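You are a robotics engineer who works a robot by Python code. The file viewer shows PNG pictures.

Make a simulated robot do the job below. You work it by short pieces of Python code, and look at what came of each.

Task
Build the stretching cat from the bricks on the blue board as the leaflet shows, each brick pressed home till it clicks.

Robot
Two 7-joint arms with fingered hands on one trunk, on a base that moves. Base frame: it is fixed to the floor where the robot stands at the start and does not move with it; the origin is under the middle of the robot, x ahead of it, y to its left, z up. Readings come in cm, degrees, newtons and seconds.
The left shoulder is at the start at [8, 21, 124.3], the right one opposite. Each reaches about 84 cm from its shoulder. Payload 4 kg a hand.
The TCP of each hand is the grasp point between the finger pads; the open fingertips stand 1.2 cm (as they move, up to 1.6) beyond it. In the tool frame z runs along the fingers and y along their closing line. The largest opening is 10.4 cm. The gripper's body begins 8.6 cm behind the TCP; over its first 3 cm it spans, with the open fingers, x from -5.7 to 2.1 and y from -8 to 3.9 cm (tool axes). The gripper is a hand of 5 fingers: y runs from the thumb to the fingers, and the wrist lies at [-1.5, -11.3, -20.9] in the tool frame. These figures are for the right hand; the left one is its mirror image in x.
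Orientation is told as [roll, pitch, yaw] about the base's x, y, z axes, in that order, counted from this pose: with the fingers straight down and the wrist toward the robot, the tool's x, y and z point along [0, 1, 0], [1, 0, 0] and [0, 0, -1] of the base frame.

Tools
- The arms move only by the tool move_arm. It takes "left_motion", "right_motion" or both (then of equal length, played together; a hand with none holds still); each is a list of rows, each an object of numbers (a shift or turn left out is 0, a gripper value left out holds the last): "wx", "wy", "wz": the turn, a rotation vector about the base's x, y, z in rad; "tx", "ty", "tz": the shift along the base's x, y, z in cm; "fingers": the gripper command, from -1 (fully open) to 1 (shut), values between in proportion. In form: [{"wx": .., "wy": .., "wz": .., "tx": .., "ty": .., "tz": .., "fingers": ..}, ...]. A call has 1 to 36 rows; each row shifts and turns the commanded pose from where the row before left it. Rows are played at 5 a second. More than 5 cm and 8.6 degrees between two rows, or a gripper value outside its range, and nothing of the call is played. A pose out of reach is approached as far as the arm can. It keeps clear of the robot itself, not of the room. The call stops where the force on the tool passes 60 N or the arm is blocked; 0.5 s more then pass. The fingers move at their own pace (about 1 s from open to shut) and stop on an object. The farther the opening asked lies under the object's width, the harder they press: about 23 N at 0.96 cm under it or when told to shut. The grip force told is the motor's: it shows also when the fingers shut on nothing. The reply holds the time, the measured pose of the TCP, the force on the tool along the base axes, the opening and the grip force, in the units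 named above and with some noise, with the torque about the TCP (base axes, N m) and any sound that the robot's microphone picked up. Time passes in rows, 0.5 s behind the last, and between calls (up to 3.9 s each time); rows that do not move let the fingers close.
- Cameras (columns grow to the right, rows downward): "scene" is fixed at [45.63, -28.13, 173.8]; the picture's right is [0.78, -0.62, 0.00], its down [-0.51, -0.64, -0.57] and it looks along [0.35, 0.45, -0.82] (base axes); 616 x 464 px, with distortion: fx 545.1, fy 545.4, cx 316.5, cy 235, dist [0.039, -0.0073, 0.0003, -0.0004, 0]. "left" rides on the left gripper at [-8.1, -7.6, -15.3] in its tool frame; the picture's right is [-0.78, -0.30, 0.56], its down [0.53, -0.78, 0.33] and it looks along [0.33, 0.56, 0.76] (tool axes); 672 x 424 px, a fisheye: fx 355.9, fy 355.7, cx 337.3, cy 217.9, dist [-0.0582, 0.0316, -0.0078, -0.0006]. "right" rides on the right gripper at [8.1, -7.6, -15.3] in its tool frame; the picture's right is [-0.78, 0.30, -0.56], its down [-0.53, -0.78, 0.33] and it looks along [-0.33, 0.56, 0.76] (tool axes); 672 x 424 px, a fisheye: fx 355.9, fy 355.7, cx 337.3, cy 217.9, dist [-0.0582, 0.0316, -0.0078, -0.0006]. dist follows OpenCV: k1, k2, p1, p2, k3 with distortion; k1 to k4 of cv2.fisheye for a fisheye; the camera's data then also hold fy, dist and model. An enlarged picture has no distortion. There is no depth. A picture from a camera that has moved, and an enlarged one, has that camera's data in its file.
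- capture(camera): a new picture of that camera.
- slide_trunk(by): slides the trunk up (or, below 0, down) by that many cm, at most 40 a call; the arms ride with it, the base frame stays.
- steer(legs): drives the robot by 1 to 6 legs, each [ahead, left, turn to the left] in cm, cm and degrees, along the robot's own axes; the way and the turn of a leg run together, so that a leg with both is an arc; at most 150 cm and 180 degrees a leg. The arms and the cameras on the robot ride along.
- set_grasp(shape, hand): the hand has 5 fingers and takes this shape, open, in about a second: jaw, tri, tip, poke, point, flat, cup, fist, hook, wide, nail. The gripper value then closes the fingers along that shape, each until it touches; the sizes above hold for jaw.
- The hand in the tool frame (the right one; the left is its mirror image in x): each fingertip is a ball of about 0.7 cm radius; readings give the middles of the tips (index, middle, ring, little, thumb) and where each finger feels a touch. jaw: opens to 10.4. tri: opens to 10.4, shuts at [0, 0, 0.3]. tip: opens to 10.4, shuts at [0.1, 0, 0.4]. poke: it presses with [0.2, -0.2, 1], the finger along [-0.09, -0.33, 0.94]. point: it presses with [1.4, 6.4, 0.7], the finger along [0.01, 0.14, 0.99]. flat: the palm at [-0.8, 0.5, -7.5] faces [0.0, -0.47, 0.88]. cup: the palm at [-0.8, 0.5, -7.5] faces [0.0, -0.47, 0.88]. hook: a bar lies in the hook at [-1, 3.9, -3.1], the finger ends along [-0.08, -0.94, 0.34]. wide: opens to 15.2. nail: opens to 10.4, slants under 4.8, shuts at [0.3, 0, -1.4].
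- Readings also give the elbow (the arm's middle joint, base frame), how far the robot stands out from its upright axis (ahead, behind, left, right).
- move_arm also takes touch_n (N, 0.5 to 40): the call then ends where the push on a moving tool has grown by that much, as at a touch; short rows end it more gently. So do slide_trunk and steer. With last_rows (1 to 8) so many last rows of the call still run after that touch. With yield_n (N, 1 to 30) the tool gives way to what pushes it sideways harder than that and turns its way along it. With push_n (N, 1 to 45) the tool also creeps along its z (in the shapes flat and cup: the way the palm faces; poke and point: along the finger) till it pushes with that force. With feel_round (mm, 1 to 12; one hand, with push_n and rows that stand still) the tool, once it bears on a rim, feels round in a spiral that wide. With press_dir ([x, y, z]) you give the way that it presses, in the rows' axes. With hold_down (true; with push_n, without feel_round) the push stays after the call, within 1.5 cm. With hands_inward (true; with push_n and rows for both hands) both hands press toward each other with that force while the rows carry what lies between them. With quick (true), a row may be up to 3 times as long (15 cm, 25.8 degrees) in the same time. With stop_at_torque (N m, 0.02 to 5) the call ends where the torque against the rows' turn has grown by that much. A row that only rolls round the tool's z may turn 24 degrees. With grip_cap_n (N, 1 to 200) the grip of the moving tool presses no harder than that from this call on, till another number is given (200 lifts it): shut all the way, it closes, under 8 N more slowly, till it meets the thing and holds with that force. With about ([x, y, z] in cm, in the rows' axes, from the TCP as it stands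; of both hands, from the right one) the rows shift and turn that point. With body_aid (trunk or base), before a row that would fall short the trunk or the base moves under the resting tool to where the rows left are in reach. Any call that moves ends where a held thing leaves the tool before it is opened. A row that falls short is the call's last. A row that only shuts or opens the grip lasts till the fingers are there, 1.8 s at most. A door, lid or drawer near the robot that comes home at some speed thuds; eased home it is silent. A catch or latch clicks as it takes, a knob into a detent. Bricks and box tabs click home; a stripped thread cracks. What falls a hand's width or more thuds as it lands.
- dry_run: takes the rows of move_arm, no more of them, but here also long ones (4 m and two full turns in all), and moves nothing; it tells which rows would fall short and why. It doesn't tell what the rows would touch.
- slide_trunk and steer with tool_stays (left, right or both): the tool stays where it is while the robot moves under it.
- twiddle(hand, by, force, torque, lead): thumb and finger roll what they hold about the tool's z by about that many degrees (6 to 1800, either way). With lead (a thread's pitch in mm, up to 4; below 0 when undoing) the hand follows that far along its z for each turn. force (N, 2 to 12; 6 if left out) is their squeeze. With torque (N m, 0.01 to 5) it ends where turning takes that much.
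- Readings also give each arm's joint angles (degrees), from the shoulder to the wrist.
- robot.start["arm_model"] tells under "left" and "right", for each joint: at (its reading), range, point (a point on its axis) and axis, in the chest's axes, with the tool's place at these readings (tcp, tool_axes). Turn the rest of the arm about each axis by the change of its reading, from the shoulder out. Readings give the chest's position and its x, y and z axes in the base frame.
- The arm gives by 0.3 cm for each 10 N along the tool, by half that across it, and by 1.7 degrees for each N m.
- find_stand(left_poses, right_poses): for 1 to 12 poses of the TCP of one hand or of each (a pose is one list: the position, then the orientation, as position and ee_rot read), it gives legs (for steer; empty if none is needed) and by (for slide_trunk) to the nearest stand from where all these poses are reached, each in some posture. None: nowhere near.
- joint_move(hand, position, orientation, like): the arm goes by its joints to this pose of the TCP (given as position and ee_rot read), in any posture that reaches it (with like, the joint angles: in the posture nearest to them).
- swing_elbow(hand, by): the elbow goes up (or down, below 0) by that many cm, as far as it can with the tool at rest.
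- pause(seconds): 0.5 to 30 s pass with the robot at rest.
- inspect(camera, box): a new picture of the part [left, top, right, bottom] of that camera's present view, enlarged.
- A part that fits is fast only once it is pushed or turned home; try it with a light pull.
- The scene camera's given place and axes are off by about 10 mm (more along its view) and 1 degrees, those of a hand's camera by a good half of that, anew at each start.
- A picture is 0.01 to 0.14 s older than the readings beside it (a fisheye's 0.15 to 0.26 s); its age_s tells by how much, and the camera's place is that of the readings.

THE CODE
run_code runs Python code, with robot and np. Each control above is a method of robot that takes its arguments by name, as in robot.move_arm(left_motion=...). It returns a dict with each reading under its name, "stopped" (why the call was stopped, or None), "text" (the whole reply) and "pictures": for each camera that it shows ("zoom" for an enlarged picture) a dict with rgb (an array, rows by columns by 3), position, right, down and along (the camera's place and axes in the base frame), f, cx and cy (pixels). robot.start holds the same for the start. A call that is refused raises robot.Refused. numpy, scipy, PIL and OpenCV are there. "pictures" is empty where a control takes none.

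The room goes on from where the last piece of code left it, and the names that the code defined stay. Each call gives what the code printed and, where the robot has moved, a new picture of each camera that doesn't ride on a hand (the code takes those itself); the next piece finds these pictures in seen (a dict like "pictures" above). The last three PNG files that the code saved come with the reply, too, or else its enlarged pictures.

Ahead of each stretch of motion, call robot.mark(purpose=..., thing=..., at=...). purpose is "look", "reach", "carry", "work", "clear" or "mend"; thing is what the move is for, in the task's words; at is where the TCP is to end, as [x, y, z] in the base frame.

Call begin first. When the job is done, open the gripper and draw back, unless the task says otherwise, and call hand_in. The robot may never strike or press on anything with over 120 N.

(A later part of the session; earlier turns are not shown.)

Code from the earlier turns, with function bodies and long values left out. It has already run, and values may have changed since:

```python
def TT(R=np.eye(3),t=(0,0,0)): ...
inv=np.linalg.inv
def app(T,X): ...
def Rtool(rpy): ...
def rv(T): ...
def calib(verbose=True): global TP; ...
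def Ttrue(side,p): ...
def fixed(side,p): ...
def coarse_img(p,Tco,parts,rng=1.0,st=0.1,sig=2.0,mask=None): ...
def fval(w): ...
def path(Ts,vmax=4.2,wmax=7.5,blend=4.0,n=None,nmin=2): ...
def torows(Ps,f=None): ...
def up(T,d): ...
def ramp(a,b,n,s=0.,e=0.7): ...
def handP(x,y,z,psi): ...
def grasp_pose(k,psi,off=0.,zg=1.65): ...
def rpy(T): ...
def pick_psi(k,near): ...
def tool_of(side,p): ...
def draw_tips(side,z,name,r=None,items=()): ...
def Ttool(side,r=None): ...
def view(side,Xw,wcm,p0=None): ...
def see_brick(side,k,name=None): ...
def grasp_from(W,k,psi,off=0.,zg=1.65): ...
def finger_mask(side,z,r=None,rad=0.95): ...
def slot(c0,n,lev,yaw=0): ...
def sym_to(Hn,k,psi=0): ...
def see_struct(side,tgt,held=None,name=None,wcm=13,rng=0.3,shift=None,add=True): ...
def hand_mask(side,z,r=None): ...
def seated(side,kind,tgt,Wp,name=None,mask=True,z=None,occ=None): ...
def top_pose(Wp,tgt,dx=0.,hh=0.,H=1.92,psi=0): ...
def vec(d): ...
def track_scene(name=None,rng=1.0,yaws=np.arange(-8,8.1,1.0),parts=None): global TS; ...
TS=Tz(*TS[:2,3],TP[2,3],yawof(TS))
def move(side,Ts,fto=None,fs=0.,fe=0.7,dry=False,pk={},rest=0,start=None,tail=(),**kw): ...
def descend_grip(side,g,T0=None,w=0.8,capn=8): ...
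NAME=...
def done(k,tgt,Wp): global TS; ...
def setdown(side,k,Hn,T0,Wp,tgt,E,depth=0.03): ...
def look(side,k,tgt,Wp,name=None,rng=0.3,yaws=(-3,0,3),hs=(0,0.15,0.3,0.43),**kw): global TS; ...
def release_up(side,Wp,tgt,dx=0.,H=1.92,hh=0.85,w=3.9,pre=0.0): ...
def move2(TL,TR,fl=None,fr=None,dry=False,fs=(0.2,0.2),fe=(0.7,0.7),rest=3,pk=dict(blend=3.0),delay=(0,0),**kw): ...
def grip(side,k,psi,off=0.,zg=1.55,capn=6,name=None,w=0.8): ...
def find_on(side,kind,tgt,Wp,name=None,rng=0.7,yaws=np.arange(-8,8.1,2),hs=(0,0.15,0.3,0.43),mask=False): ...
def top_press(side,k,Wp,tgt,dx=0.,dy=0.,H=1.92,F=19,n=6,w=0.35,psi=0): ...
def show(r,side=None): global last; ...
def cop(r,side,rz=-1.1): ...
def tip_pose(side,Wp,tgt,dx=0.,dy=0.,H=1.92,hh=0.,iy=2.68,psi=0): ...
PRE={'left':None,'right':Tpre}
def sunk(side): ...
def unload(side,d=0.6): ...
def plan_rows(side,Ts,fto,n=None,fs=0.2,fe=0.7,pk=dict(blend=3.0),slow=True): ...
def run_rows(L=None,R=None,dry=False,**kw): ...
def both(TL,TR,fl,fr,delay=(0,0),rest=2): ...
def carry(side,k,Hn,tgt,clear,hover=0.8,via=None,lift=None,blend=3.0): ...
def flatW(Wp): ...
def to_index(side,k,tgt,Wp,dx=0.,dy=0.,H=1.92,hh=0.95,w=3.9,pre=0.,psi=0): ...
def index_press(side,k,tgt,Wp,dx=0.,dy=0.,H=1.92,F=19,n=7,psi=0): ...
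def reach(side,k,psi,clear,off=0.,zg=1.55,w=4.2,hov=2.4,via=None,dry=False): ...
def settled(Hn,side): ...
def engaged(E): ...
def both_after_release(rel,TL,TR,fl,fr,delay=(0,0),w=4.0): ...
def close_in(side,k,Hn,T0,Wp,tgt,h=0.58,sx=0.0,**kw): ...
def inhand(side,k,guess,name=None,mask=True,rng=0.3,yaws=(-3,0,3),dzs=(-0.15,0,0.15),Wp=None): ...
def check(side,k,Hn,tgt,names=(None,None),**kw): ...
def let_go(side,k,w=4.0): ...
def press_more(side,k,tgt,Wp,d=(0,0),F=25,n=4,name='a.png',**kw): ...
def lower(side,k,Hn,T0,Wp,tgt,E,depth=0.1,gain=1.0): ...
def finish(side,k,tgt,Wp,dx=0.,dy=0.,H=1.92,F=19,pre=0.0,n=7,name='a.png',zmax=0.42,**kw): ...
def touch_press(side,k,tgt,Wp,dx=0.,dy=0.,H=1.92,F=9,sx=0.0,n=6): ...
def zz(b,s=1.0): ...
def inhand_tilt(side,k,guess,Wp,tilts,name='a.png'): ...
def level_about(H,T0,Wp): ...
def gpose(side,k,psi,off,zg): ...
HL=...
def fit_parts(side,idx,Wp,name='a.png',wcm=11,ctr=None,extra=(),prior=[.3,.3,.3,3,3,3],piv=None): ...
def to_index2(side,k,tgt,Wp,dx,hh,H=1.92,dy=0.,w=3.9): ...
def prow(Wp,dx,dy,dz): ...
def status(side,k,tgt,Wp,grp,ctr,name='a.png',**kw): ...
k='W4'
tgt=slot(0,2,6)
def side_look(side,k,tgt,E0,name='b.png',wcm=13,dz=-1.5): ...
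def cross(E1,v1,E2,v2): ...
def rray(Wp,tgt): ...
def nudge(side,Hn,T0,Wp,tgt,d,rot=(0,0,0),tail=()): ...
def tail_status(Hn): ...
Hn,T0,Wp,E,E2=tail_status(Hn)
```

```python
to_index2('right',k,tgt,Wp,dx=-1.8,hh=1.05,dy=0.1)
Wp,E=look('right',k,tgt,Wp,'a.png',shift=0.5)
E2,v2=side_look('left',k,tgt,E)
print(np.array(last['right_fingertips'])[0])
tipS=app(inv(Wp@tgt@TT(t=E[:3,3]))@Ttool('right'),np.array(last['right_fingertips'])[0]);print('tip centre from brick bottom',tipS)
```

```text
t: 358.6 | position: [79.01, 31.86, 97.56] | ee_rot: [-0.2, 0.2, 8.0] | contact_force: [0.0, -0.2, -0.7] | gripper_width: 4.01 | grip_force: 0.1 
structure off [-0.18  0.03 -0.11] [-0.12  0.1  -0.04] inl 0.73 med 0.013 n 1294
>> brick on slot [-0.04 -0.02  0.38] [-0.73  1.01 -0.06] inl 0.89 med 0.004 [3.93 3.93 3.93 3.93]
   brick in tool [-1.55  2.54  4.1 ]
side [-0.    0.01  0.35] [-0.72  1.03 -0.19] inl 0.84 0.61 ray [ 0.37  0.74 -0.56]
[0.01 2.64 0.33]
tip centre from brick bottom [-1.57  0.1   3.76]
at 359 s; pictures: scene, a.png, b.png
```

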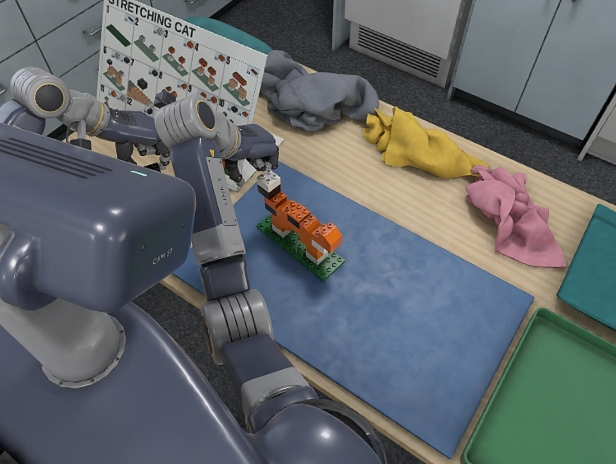

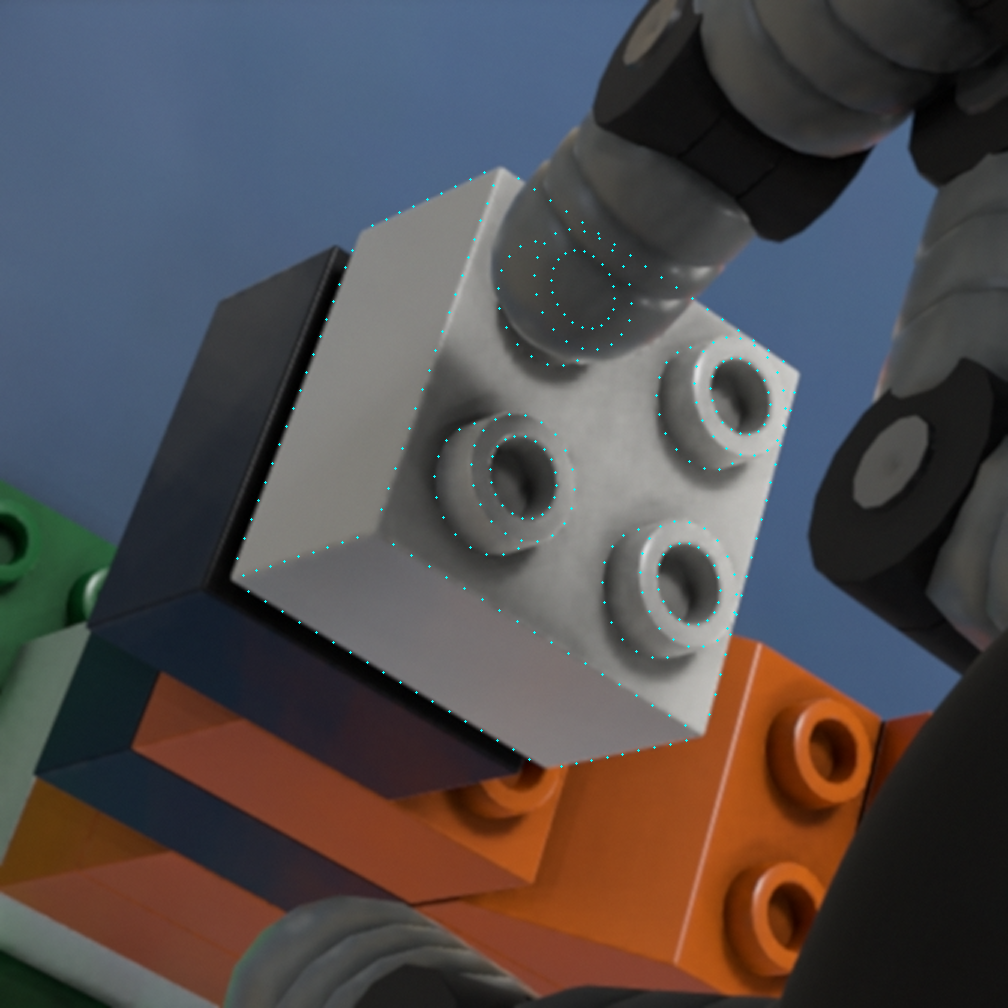

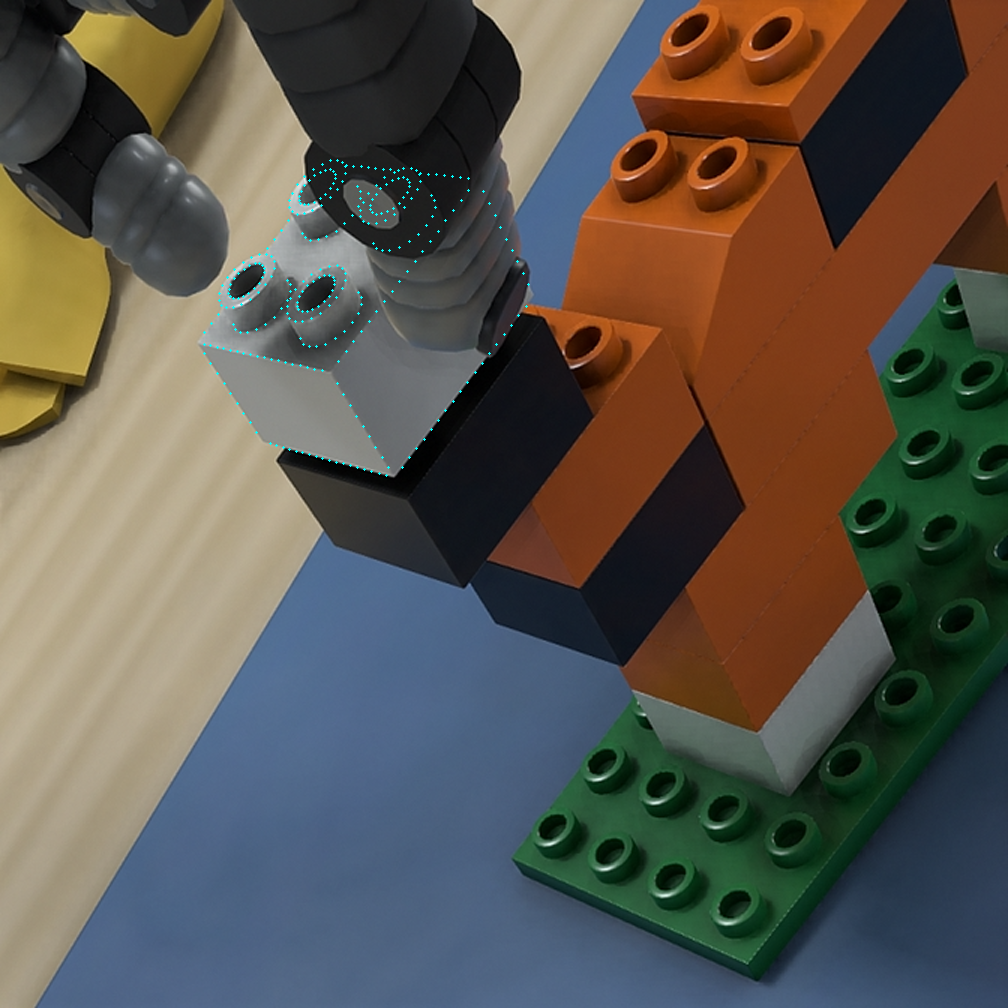

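```python
def tail_press_status():
    global Wp,E
    F=TS[:3,:3].T@np.array(last['right_contact_force']);Fm=last.get('right_mean force');Fm=TS[:3,:3].T@np.array(Fm) if Fm is not None else F
    print('F',F.round(1),'mean',Fm.round(2),'ratio %.2f'%(-Fm[0]/max(Fm[2],0.5)),'heard',last.get('heard'))
    Wp,E=look('right',k,tgt,Wp,'a.png',shift=0.5,rng=0.3,yaws=(0,),hs=(0,0.15,0.3,0.4))
    E2,v2=side_look('left',k,tgt,E)
    print('tip centre from brick bottom',app(inv(Wp@tgt@TT(t=E[:3,3]))@Ttool('right'),np.array(last['right_fingertips'])[0])+[-0.04,-0.03,0.04])
    fit_parts('left',[8,13,15],TS,name=None,ctr=(-5,0,7.5),extra=[('22',tgt@E2)],wcm=14)
r=show(robot.move_arm(right_motion=[prow(Wp,0.05,-0.07,-0.35),prow(Wp,0.15,0,-0.3),{}]),'right')
tail_press_status()
```

```text
t: 359.5 | position: [78.87, 31.52, 96.9] | ee_rot: [-0.2, 0.2, 8.0] | contact_force: [0.4, -0.2, 0.1] | gripper_width: 4.01 | grip_force: 0.1 
F [0.3 0.4 0.1] mean [0.25 0.37 0.1 ] ratio -0.51 heard None
structure off [-0.08  0.11  0.1 ] [-0.22  0.12 -0.01] inl 0.75 med 0.012 n 1249
>> brick on slot [-0.04 -0.04  0.4 ] [-0.7   1.03 -0.12] inl 0.88 med 0.004 [3.98 3.98 3.98 3.98]
   brick in tool [-1.46  2.72  3.4 ]
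side [-0.    0.    0.36] [-0.78  1.05 -0.19] inl 0.83 0.53 ray [ 0.37  0.74 -0.56]
tip centre from brick bottom [-1.52 -0.11  3.1 ]
group [8, 13, 15] shift at its base [ 0.03  0.05 -0.03] rot [-0.04 -0.11 -0.52] inl 0.84 0.82
at 360 s; pictures: scene, a.png, b.png
```

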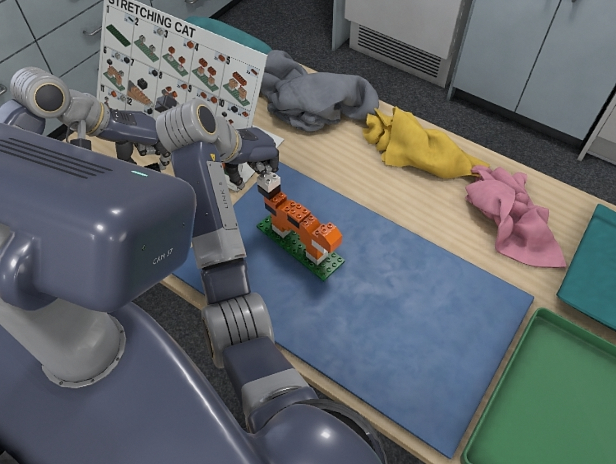

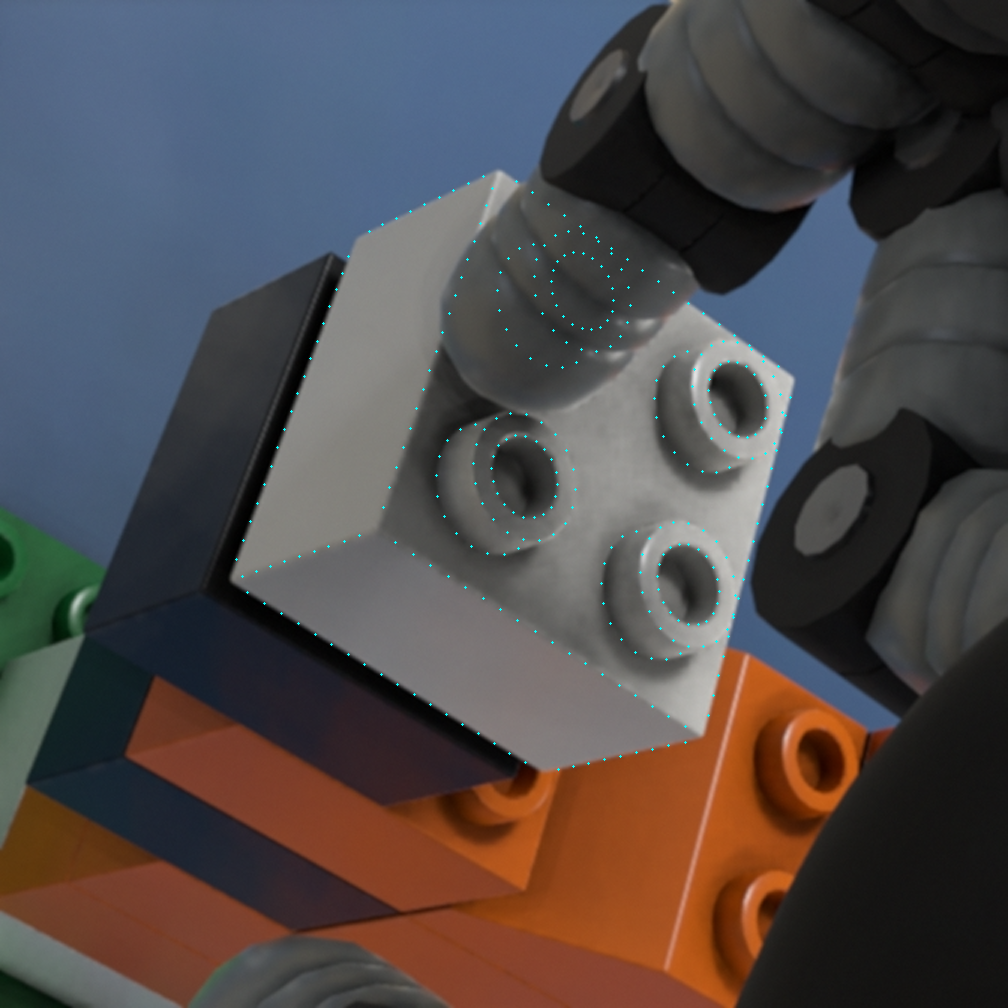

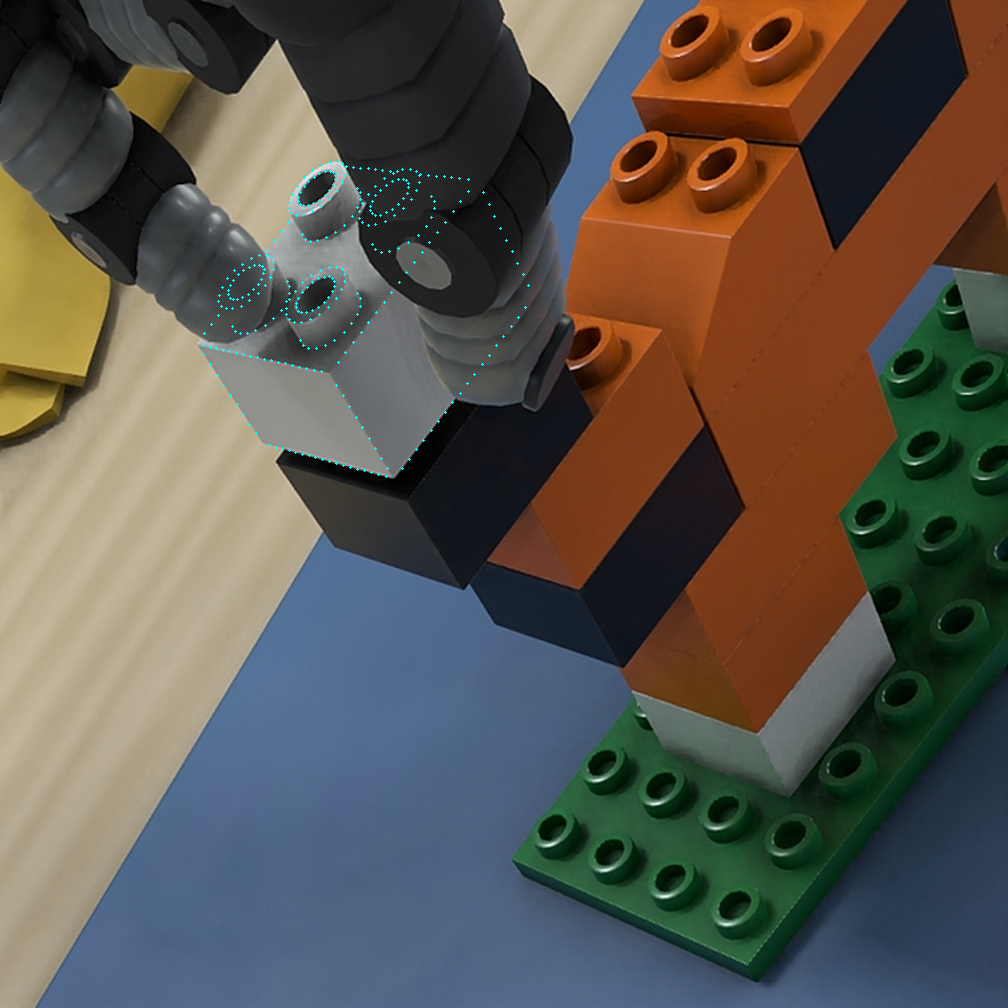

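```python
r=show(robot.move_arm(right_motion=[prow(Wp,0.19,0.05,-0.22),prow(Wp,0.075,0,-0.12),prow(Wp,0.075,0,-0.12),{},{},{}]),'right')
tail_press_status()
```

```text
t: 361.1 | position: [78.98, 31.29, 96.59] | ee_rot: [-0.1, 0.1, 8.1] | contact_force: [-1.0, 0.6, 2.6] | mean force: [-0.7, 0.71, 2.28] | gripper_width: 3.82 | grip_force: 0.0 | touch: [[-0.09, 2.68, 0.94], -, -, -, -] 
F [-0.7 -0.9  2.6] mean [-0.8  -0.59  2.28] ratio 0.35 heard None
structure off [0.02 0.01 0.02] [-0.32  0.14 -0.07] inl 0.74 med 0.013 n 1289
>> brick on slot [-0.04 -0.03  0.37] [-1.02  0.12 -0.23] inl 0.85 med 0.004 [3.95 3.95 3.95 3.96]
   brick in tool [-1.22  2.65  3.09]
side [-0.01 -0.02  0.35] [-1.11  0.11 -0.36] inl 0.83 0.56 ray [ 0.37  0.74 -0.56]
tip centre from brick bottom [-1.28 -0.05  2.8 ]
group [8, 13, 15] shift at its base [ 0.03  0.05 -0.03] rot [-0.1  -0.1  -0.52] inl 0.84 0.78
at 361 s; pictures: scene, a.png, b.png
```

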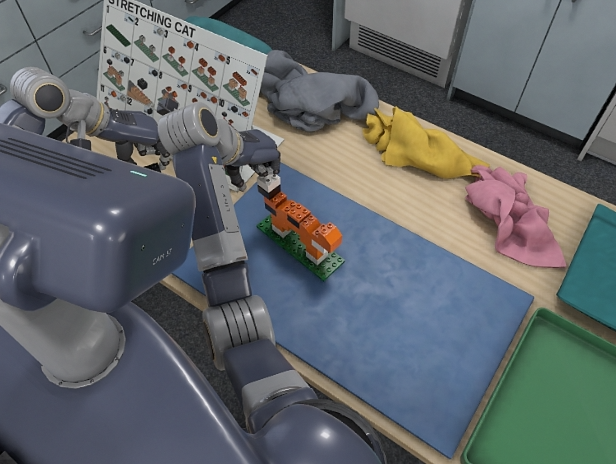

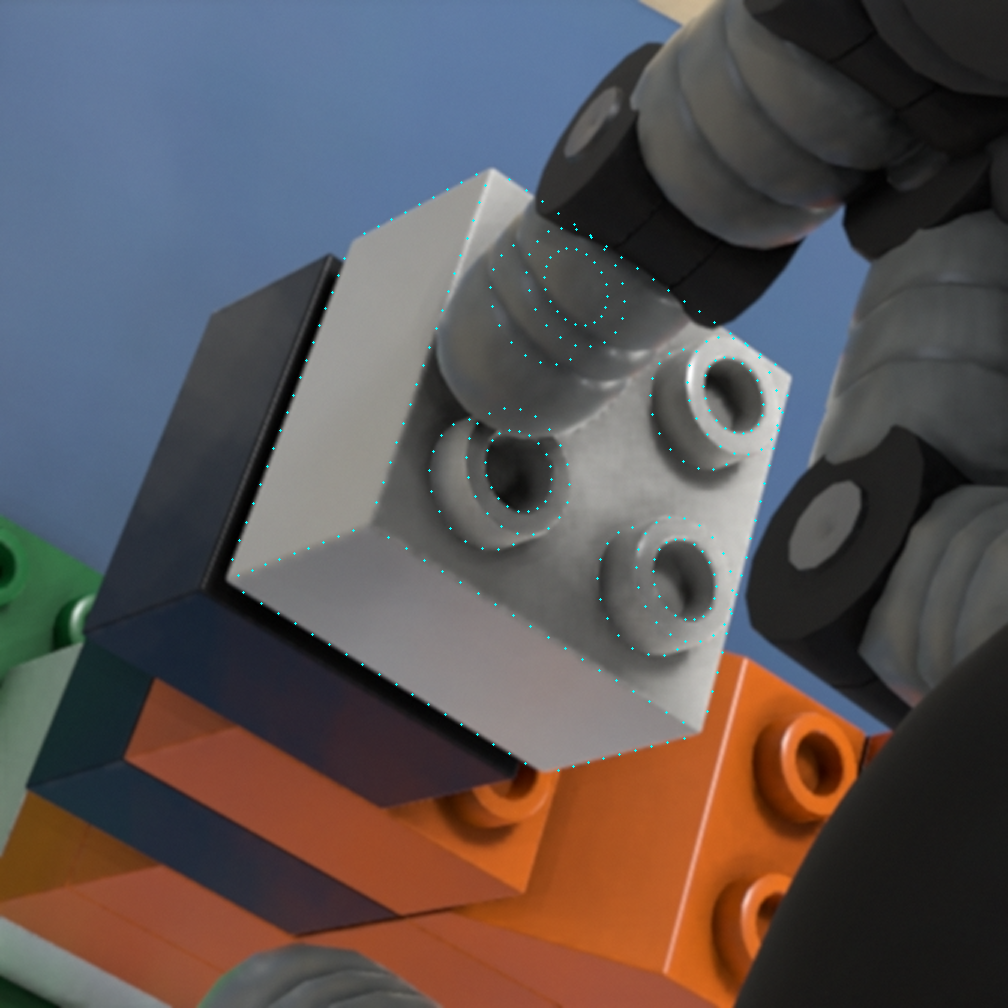

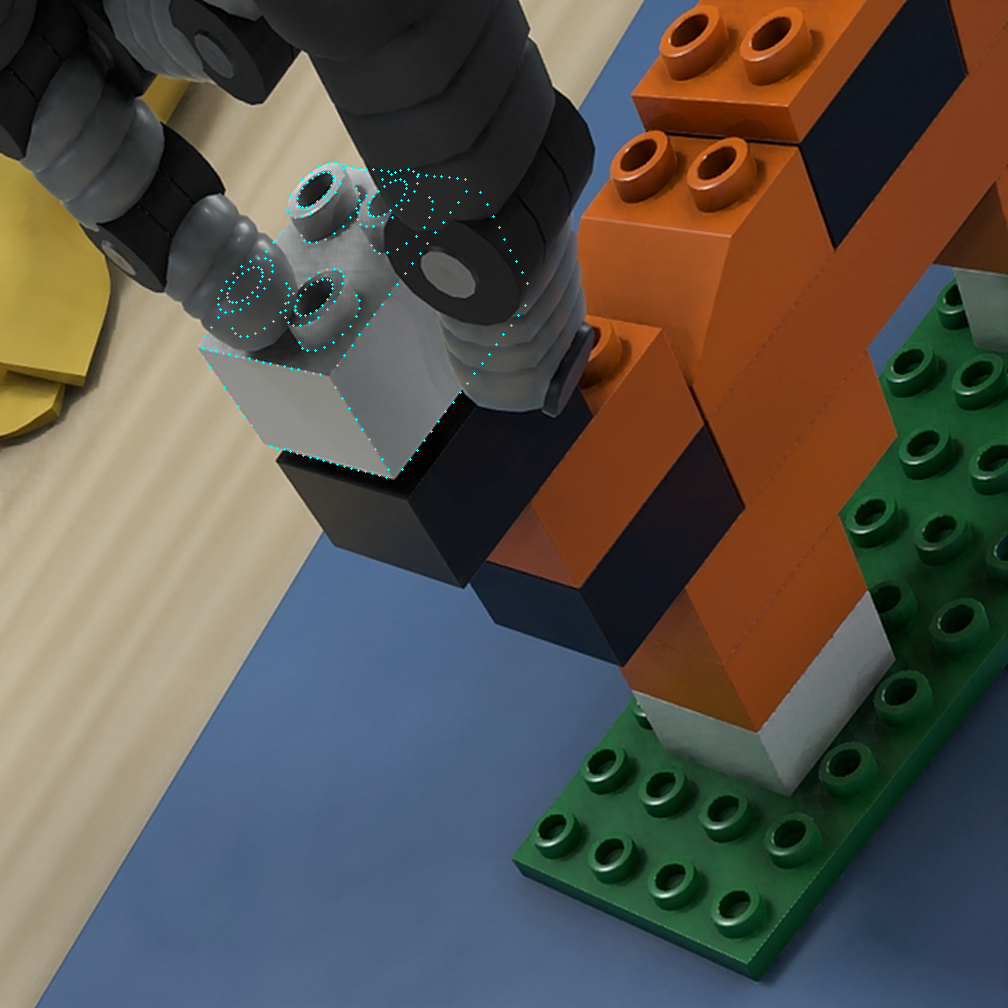

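```python
r=show(robot.move_arm(right_motion=[prow(Wp,0.09,-0.015,-0.13),prow(Wp,0.08,-0.015,-0.14),{},{},{}]),'right')
tail_press_status()
```

```text
t: 362.2 | position: [78.98, 31.26, 96.55] | ee_rot: [0.2, -0.3, 8.2] | contact_force: [-0.5, 2.6, 5.7] | mean force: [-0.76, 2.99, 5.45] | gripper_width: 3.9 | grip_force: 0.1 | touch: [[0.01, 2.74, 1.05], -, -, -, -] 
F [-2.6 -0.1  5.7] mean [-3.07 -0.33  5.45] ratio 0.56 heard None
structure off [-0.07  0.05  0.09] [-0.3   0.13  0.02] inl 0.74 med 0.014 n 1253
>> brick on slot [-0.04 -0.03  0.33] [-1.17  0.65 -0.12] inl 0.86 med 0.004 [3.92 3.92 3.92 3.92]
   brick in tool [-1.14  2.64  3.04]
side [-0.01 -0.02  0.33] [-1.28  0.67 -0.37] inl 0.83 0.61 ray [ 0.37  0.74 -0.55]
tip centre from brick bottom [-1.18 -0.06  2.75]
group [8, 13, 15] shift at its base [ 0.04  0.06 -0.04] rot [-0.15 -0.09 -0.52] inl 0.84 0.77
at 362 s; pictures: scene, a.png, b.png
```

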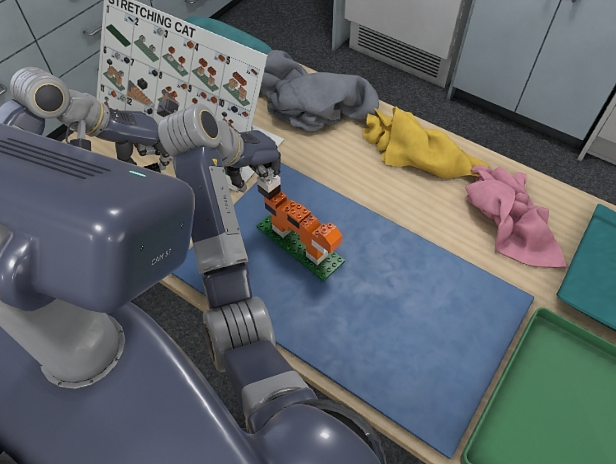

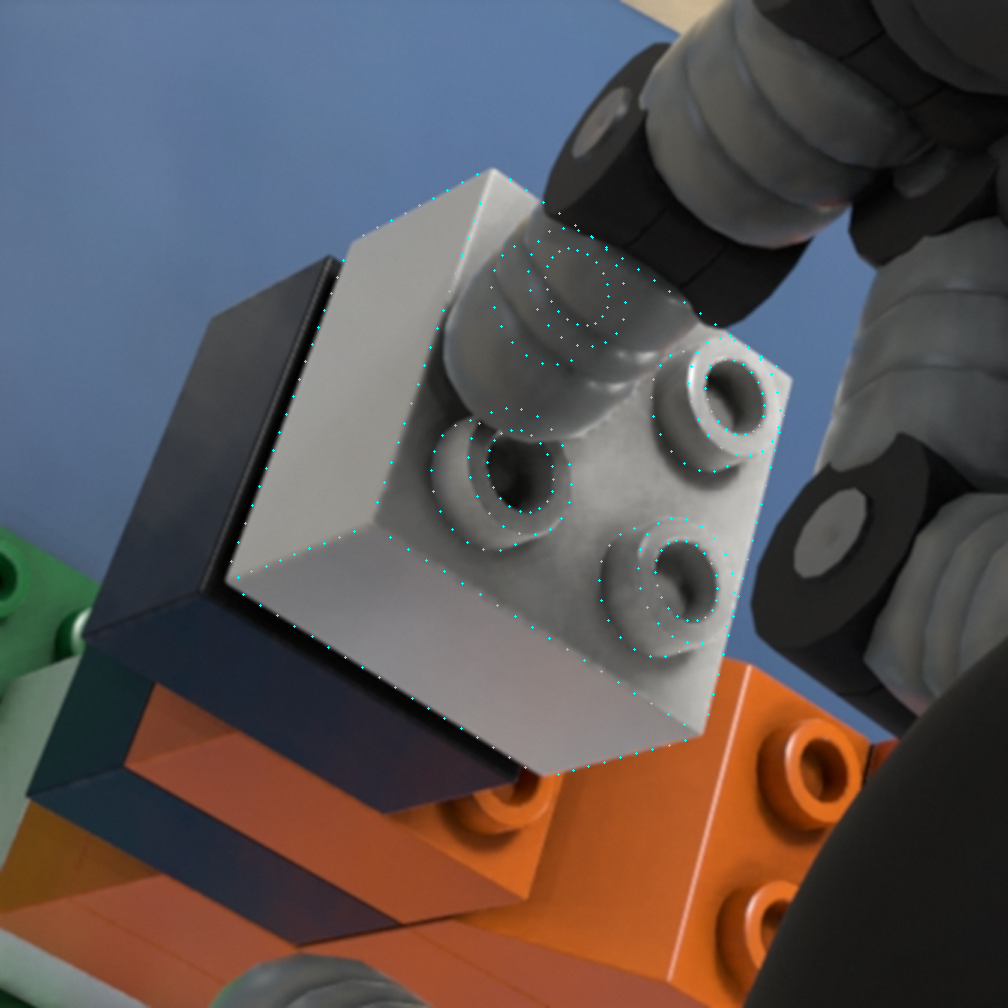

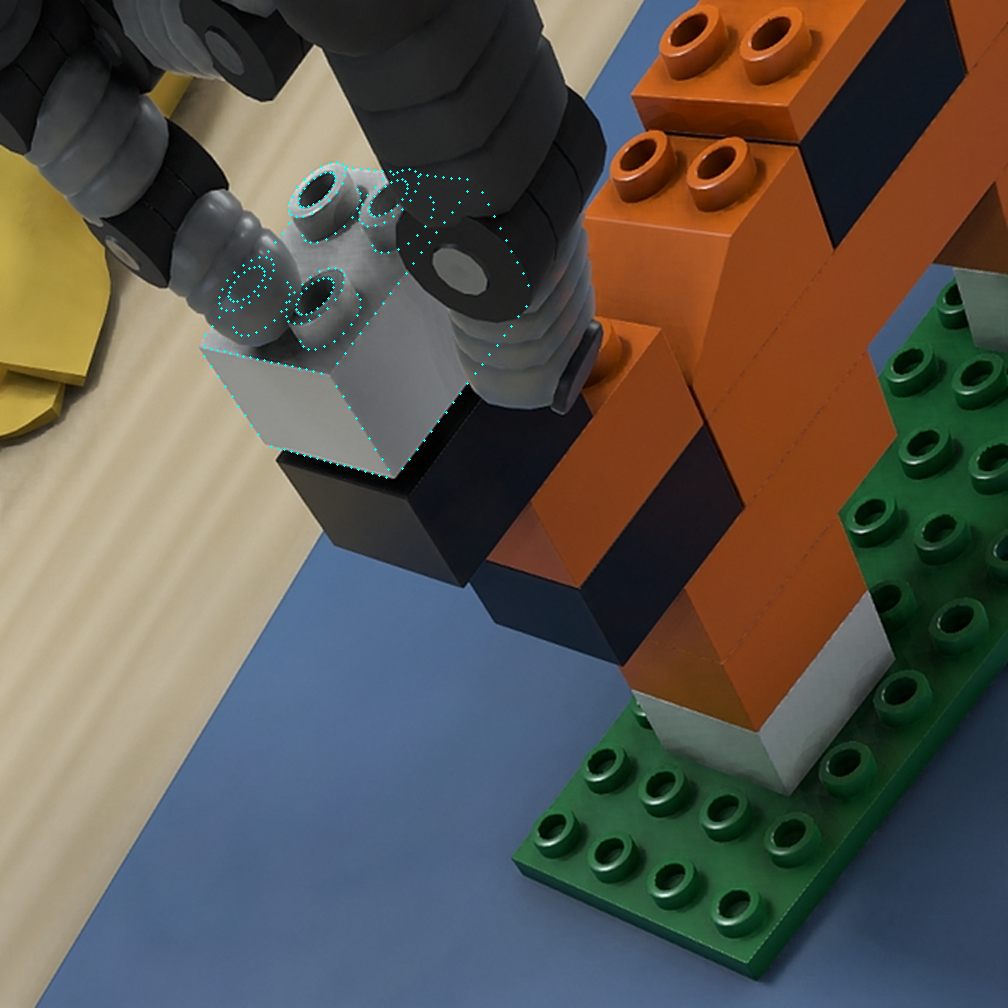

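```python
r=show(robot.move_arm(right_motion=[prow(Wp,0.055,-0.01,-0.2),prow(Wp,0.055,-0.01,-0.2),{},{},{}]),'right')
tail_press_status()
```

```text
t: 363.3 | position: [78.99, 31.1, 96.23] | ee_rot: [0.3, -0.7, 8.3] | contact_force: [-0.7, 5.4, 9.7] | mean force: [-0.5, 4.69, 9.54] | gripper_width: 3.99 | grip_force: 0.1 | touch: [[0.12, 2.75, 1.03], -, -, -, -] 
F [-5.4  0.1  9.7] mean [-4.71  0.17  9.54] ratio 0.49 heard None
structure off [-0.    0.09 -0.03] [-0.14 -0.    0.01] inl 0.76 med 0.013 n 1260
>> brick on slot [-0.03 -0.03  0.25] [-2.98  0.57 -0.03] inl 0.85 med 0.004 [3.78 3.78 3.78 3.78]
   brick in tool [-1.07  2.64  3.01]
side [ 0.   -0.    0.23] [-3.   0.7 -0.2] inl 0.83 0.62 ray [ 0.37  0.74 -0.56]
tip centre from brick bottom [-1.03 -0.06  2.64]
group [8, 13, 15] shift at its base [ 0.03  0.05 -0.04] rot [-0.1  -0.08 -0.49] inl 0.84 0.76
at 363 s; pictures: scene, a.png, b.png
```

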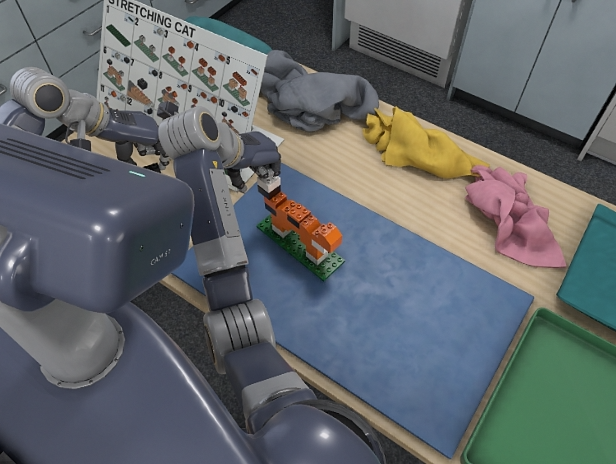

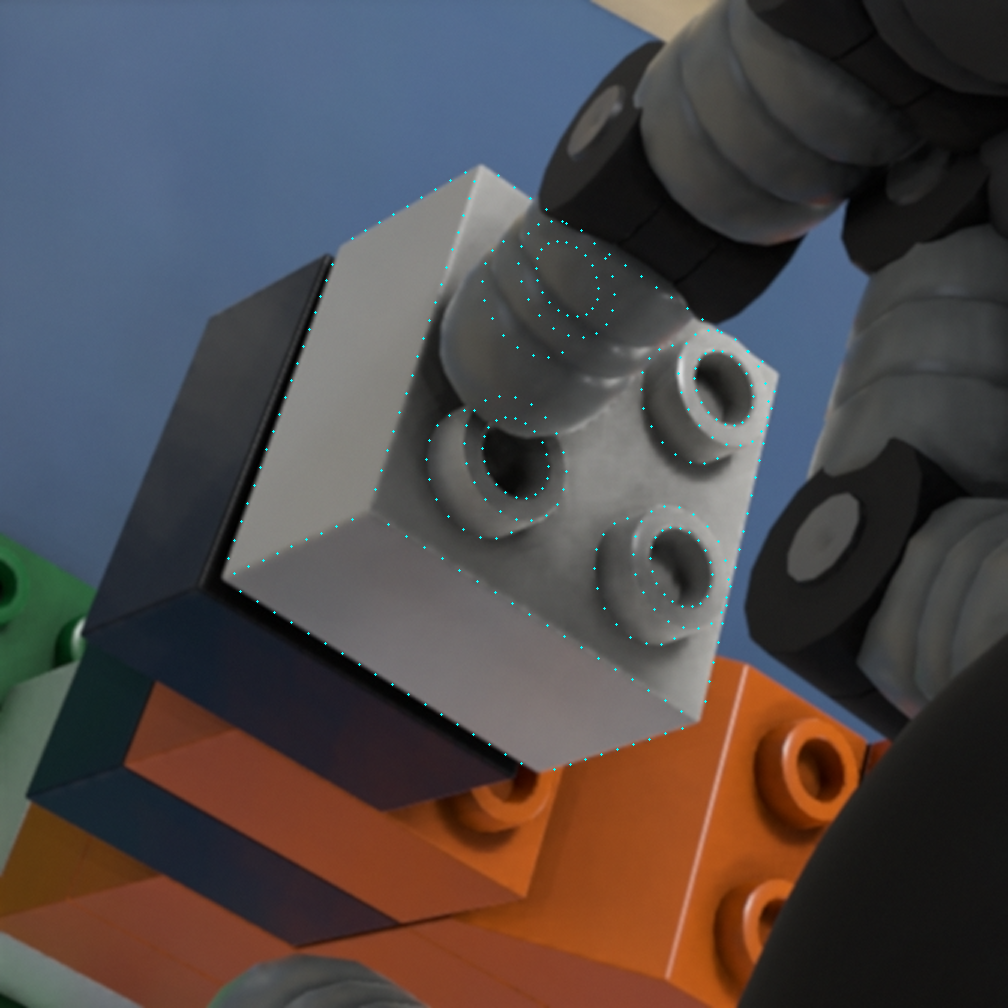

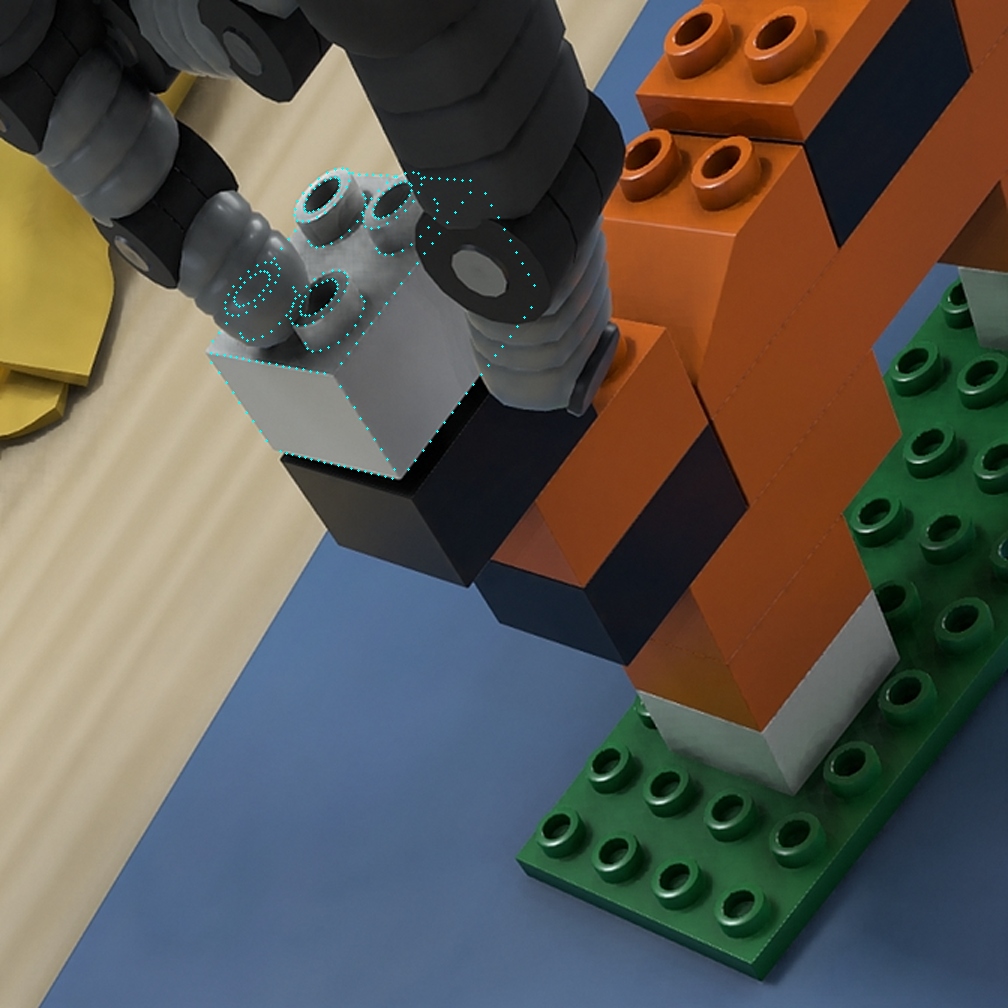

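```python
r=show(robot.move_arm(right_motion=[prow(Wp,0.03,-0.04,-0.22),prow(Wp,0.035,-0.04,-0.22),{},{},{}]),'right')
tail_press_status()
```

```text
t: 364.4 | position: [78.96, 31.23, 96.12] | ee_rot: [0.6, -1.0, 8.4] | contact_force: [-0.9, 5.0, 12.3] | mean force: [-0.99, 5.33, 12.51] | gripper_width: 3.81 | grip_force: 0.2 | touch: [[0.02, 2.85, 0.98], -, -, -, -] | heard: click 
F [-5.1 -0.2 12.3] mean [-5.42 -0.22 12.51] ratio 0.43 heard click
structure off [0.05 0.1  0.02] [-0.09  0.01 -0.03] inl 0.73 med 0.012 n 1231
>> brick on slot [-0.01 -0.02  0.03] [ 0.17 -0.12 -0.21] inl 0.87 med 0.003 [3.67 3.67 3.67 3.67]
   brick in tool [-1.12  2.67  3.02]
side [ 0.01  0.02 -0.02] [ 0.08 -0.13 -0.3 ] inl 0.83 0.62 ray [ 0.37  0.74 -0.55]
tip centre from brick bottom [-1.19 -0.12  2.65]
group [8, 13, 15] shift at its base [0.01 0.02 0.  ] rot [ 0.06 -0.02 -0.48] inl 0.83 0.78
at 364 s; pictures: scene, a.png, b.png
```

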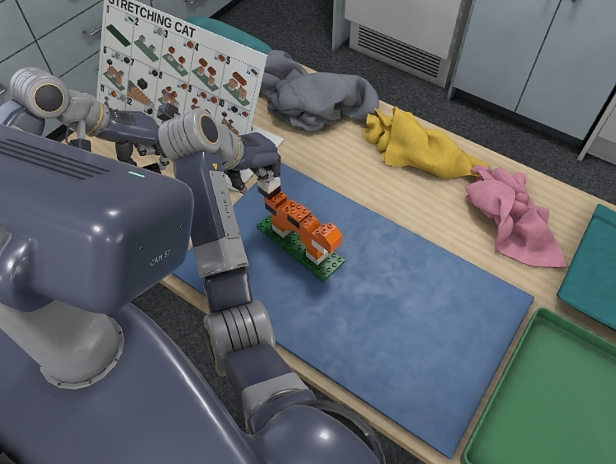

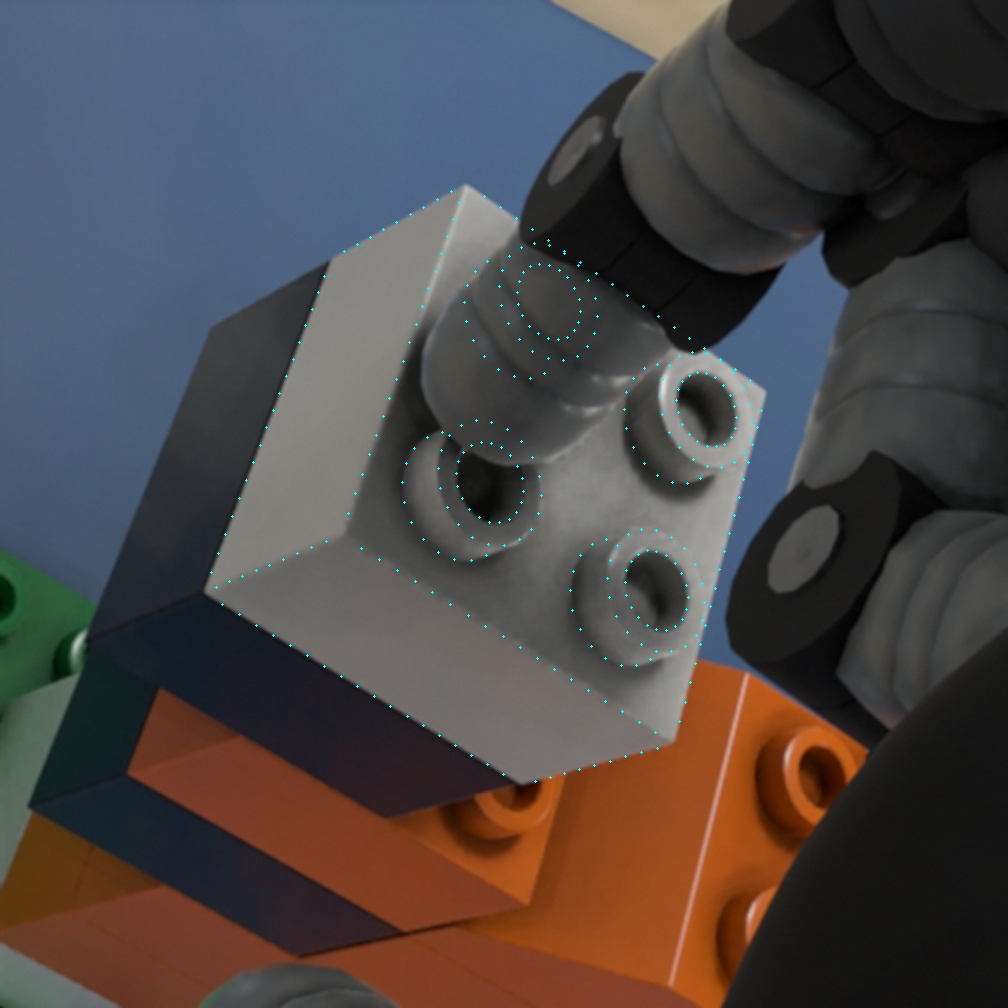

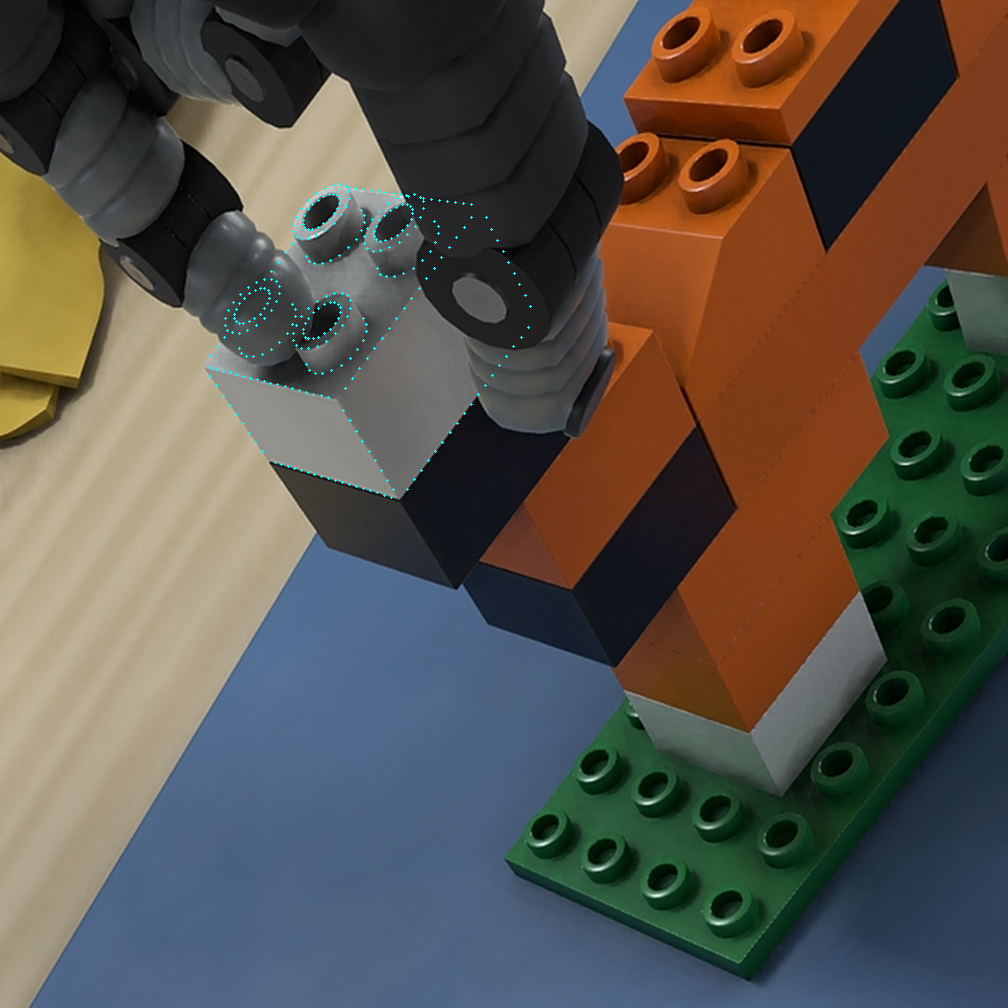

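```python
done(k,tgt,Wp);PRE['right']=None
T0=Ttool('right');C=T0.copy();C[:3,:3]=flatW(Wp)[:3,:3]@Rtool([0,0,90]);C[:3,3]+=flatW(Wp)[:3,:3]@np.array([-0.2,0,0.45])
PRr=path([C,up(C,3.0),handP(8,-6,18.5,5),handP(30,-8,15,30)],blend=2.5)
R=[prow(Wp,-0.13,0,0.42),prow(Wp,-0.15,0,0.42)]+torows(PRr)
k='K12';tgt=slot(9,1,5)
Hs=HL.copy();TL0=Ttool('left');Tg=TS@TT(t=(-0.55,0,0))@tgt@inv(Hs)
PLl=path([TL0,handP(-6,-11,15.8,-15),handP(4,-6.5,15.6,-8),up(Tg,3.3),up(Tg,1.5)],blend=3.0)+[up(Tg,1.1),up(Tg,0.9)]
L=[{}]*7+torows(PLl)
n=max(len(L),len(R))+2;print(len(L),len(R))
L+=[{}]*(n-len(L));R+=[{}]*(n-len(R))
if run_rows(L,R,dry=True):
    robot.mark(purpose='carry',thing=NAME[k],at=list(Tg[:3,3]))
    run_rows(L,R)
    Hn,T0,Wp,ob,E=check('left',k,Hs,tgt,('a.png','b.png'),rng=0.6,shift=0.0)
```

```text
20 15
every row is in reach
t: 368.9 | left_position: [83.92, 17.32, 93.84] | left_ee_rot: [-0.5, -0.4, 8.4] | left_contact_force: [0.4, -1.1, 0.5] | left_mean force: [0.38, 0.13, 0.03] | left_gripper_width: 2.46 | left_grip_force: 6.1 | left_touch: [[0.0, 1.54, 0.38], -, -, -, [0.01, -1.59, 0.32]] | right_position: [84.37, -8.58, 95.67] | right_ee_rot: [0.0, 0.0, 45.5] | right_contact_force: [-0.9, -0.2, 0.3] | right_mean force: [-0.34, 0.46, 0.21] | right_gripper_width: 4.02 | right_grip_force: 0.0 
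structure off [-0.03 -0.16  0.09] [-0.14 -0.07  0.03] inl 0.84 med 0.010 n 2150
K12 in hand [-0.14 -0.24  1.36] rot [-1.8  -0.88  0.39] change [ 0.19 -0.2   0.26] [-1.53 -1.19  0.81] inl 0.92 med 0.003
>> brick vs slot [-0.24  0.1   1.24] [-1.35 -1.17  0.56]
at 369 s; pictures: scene, b.png, a.png
```

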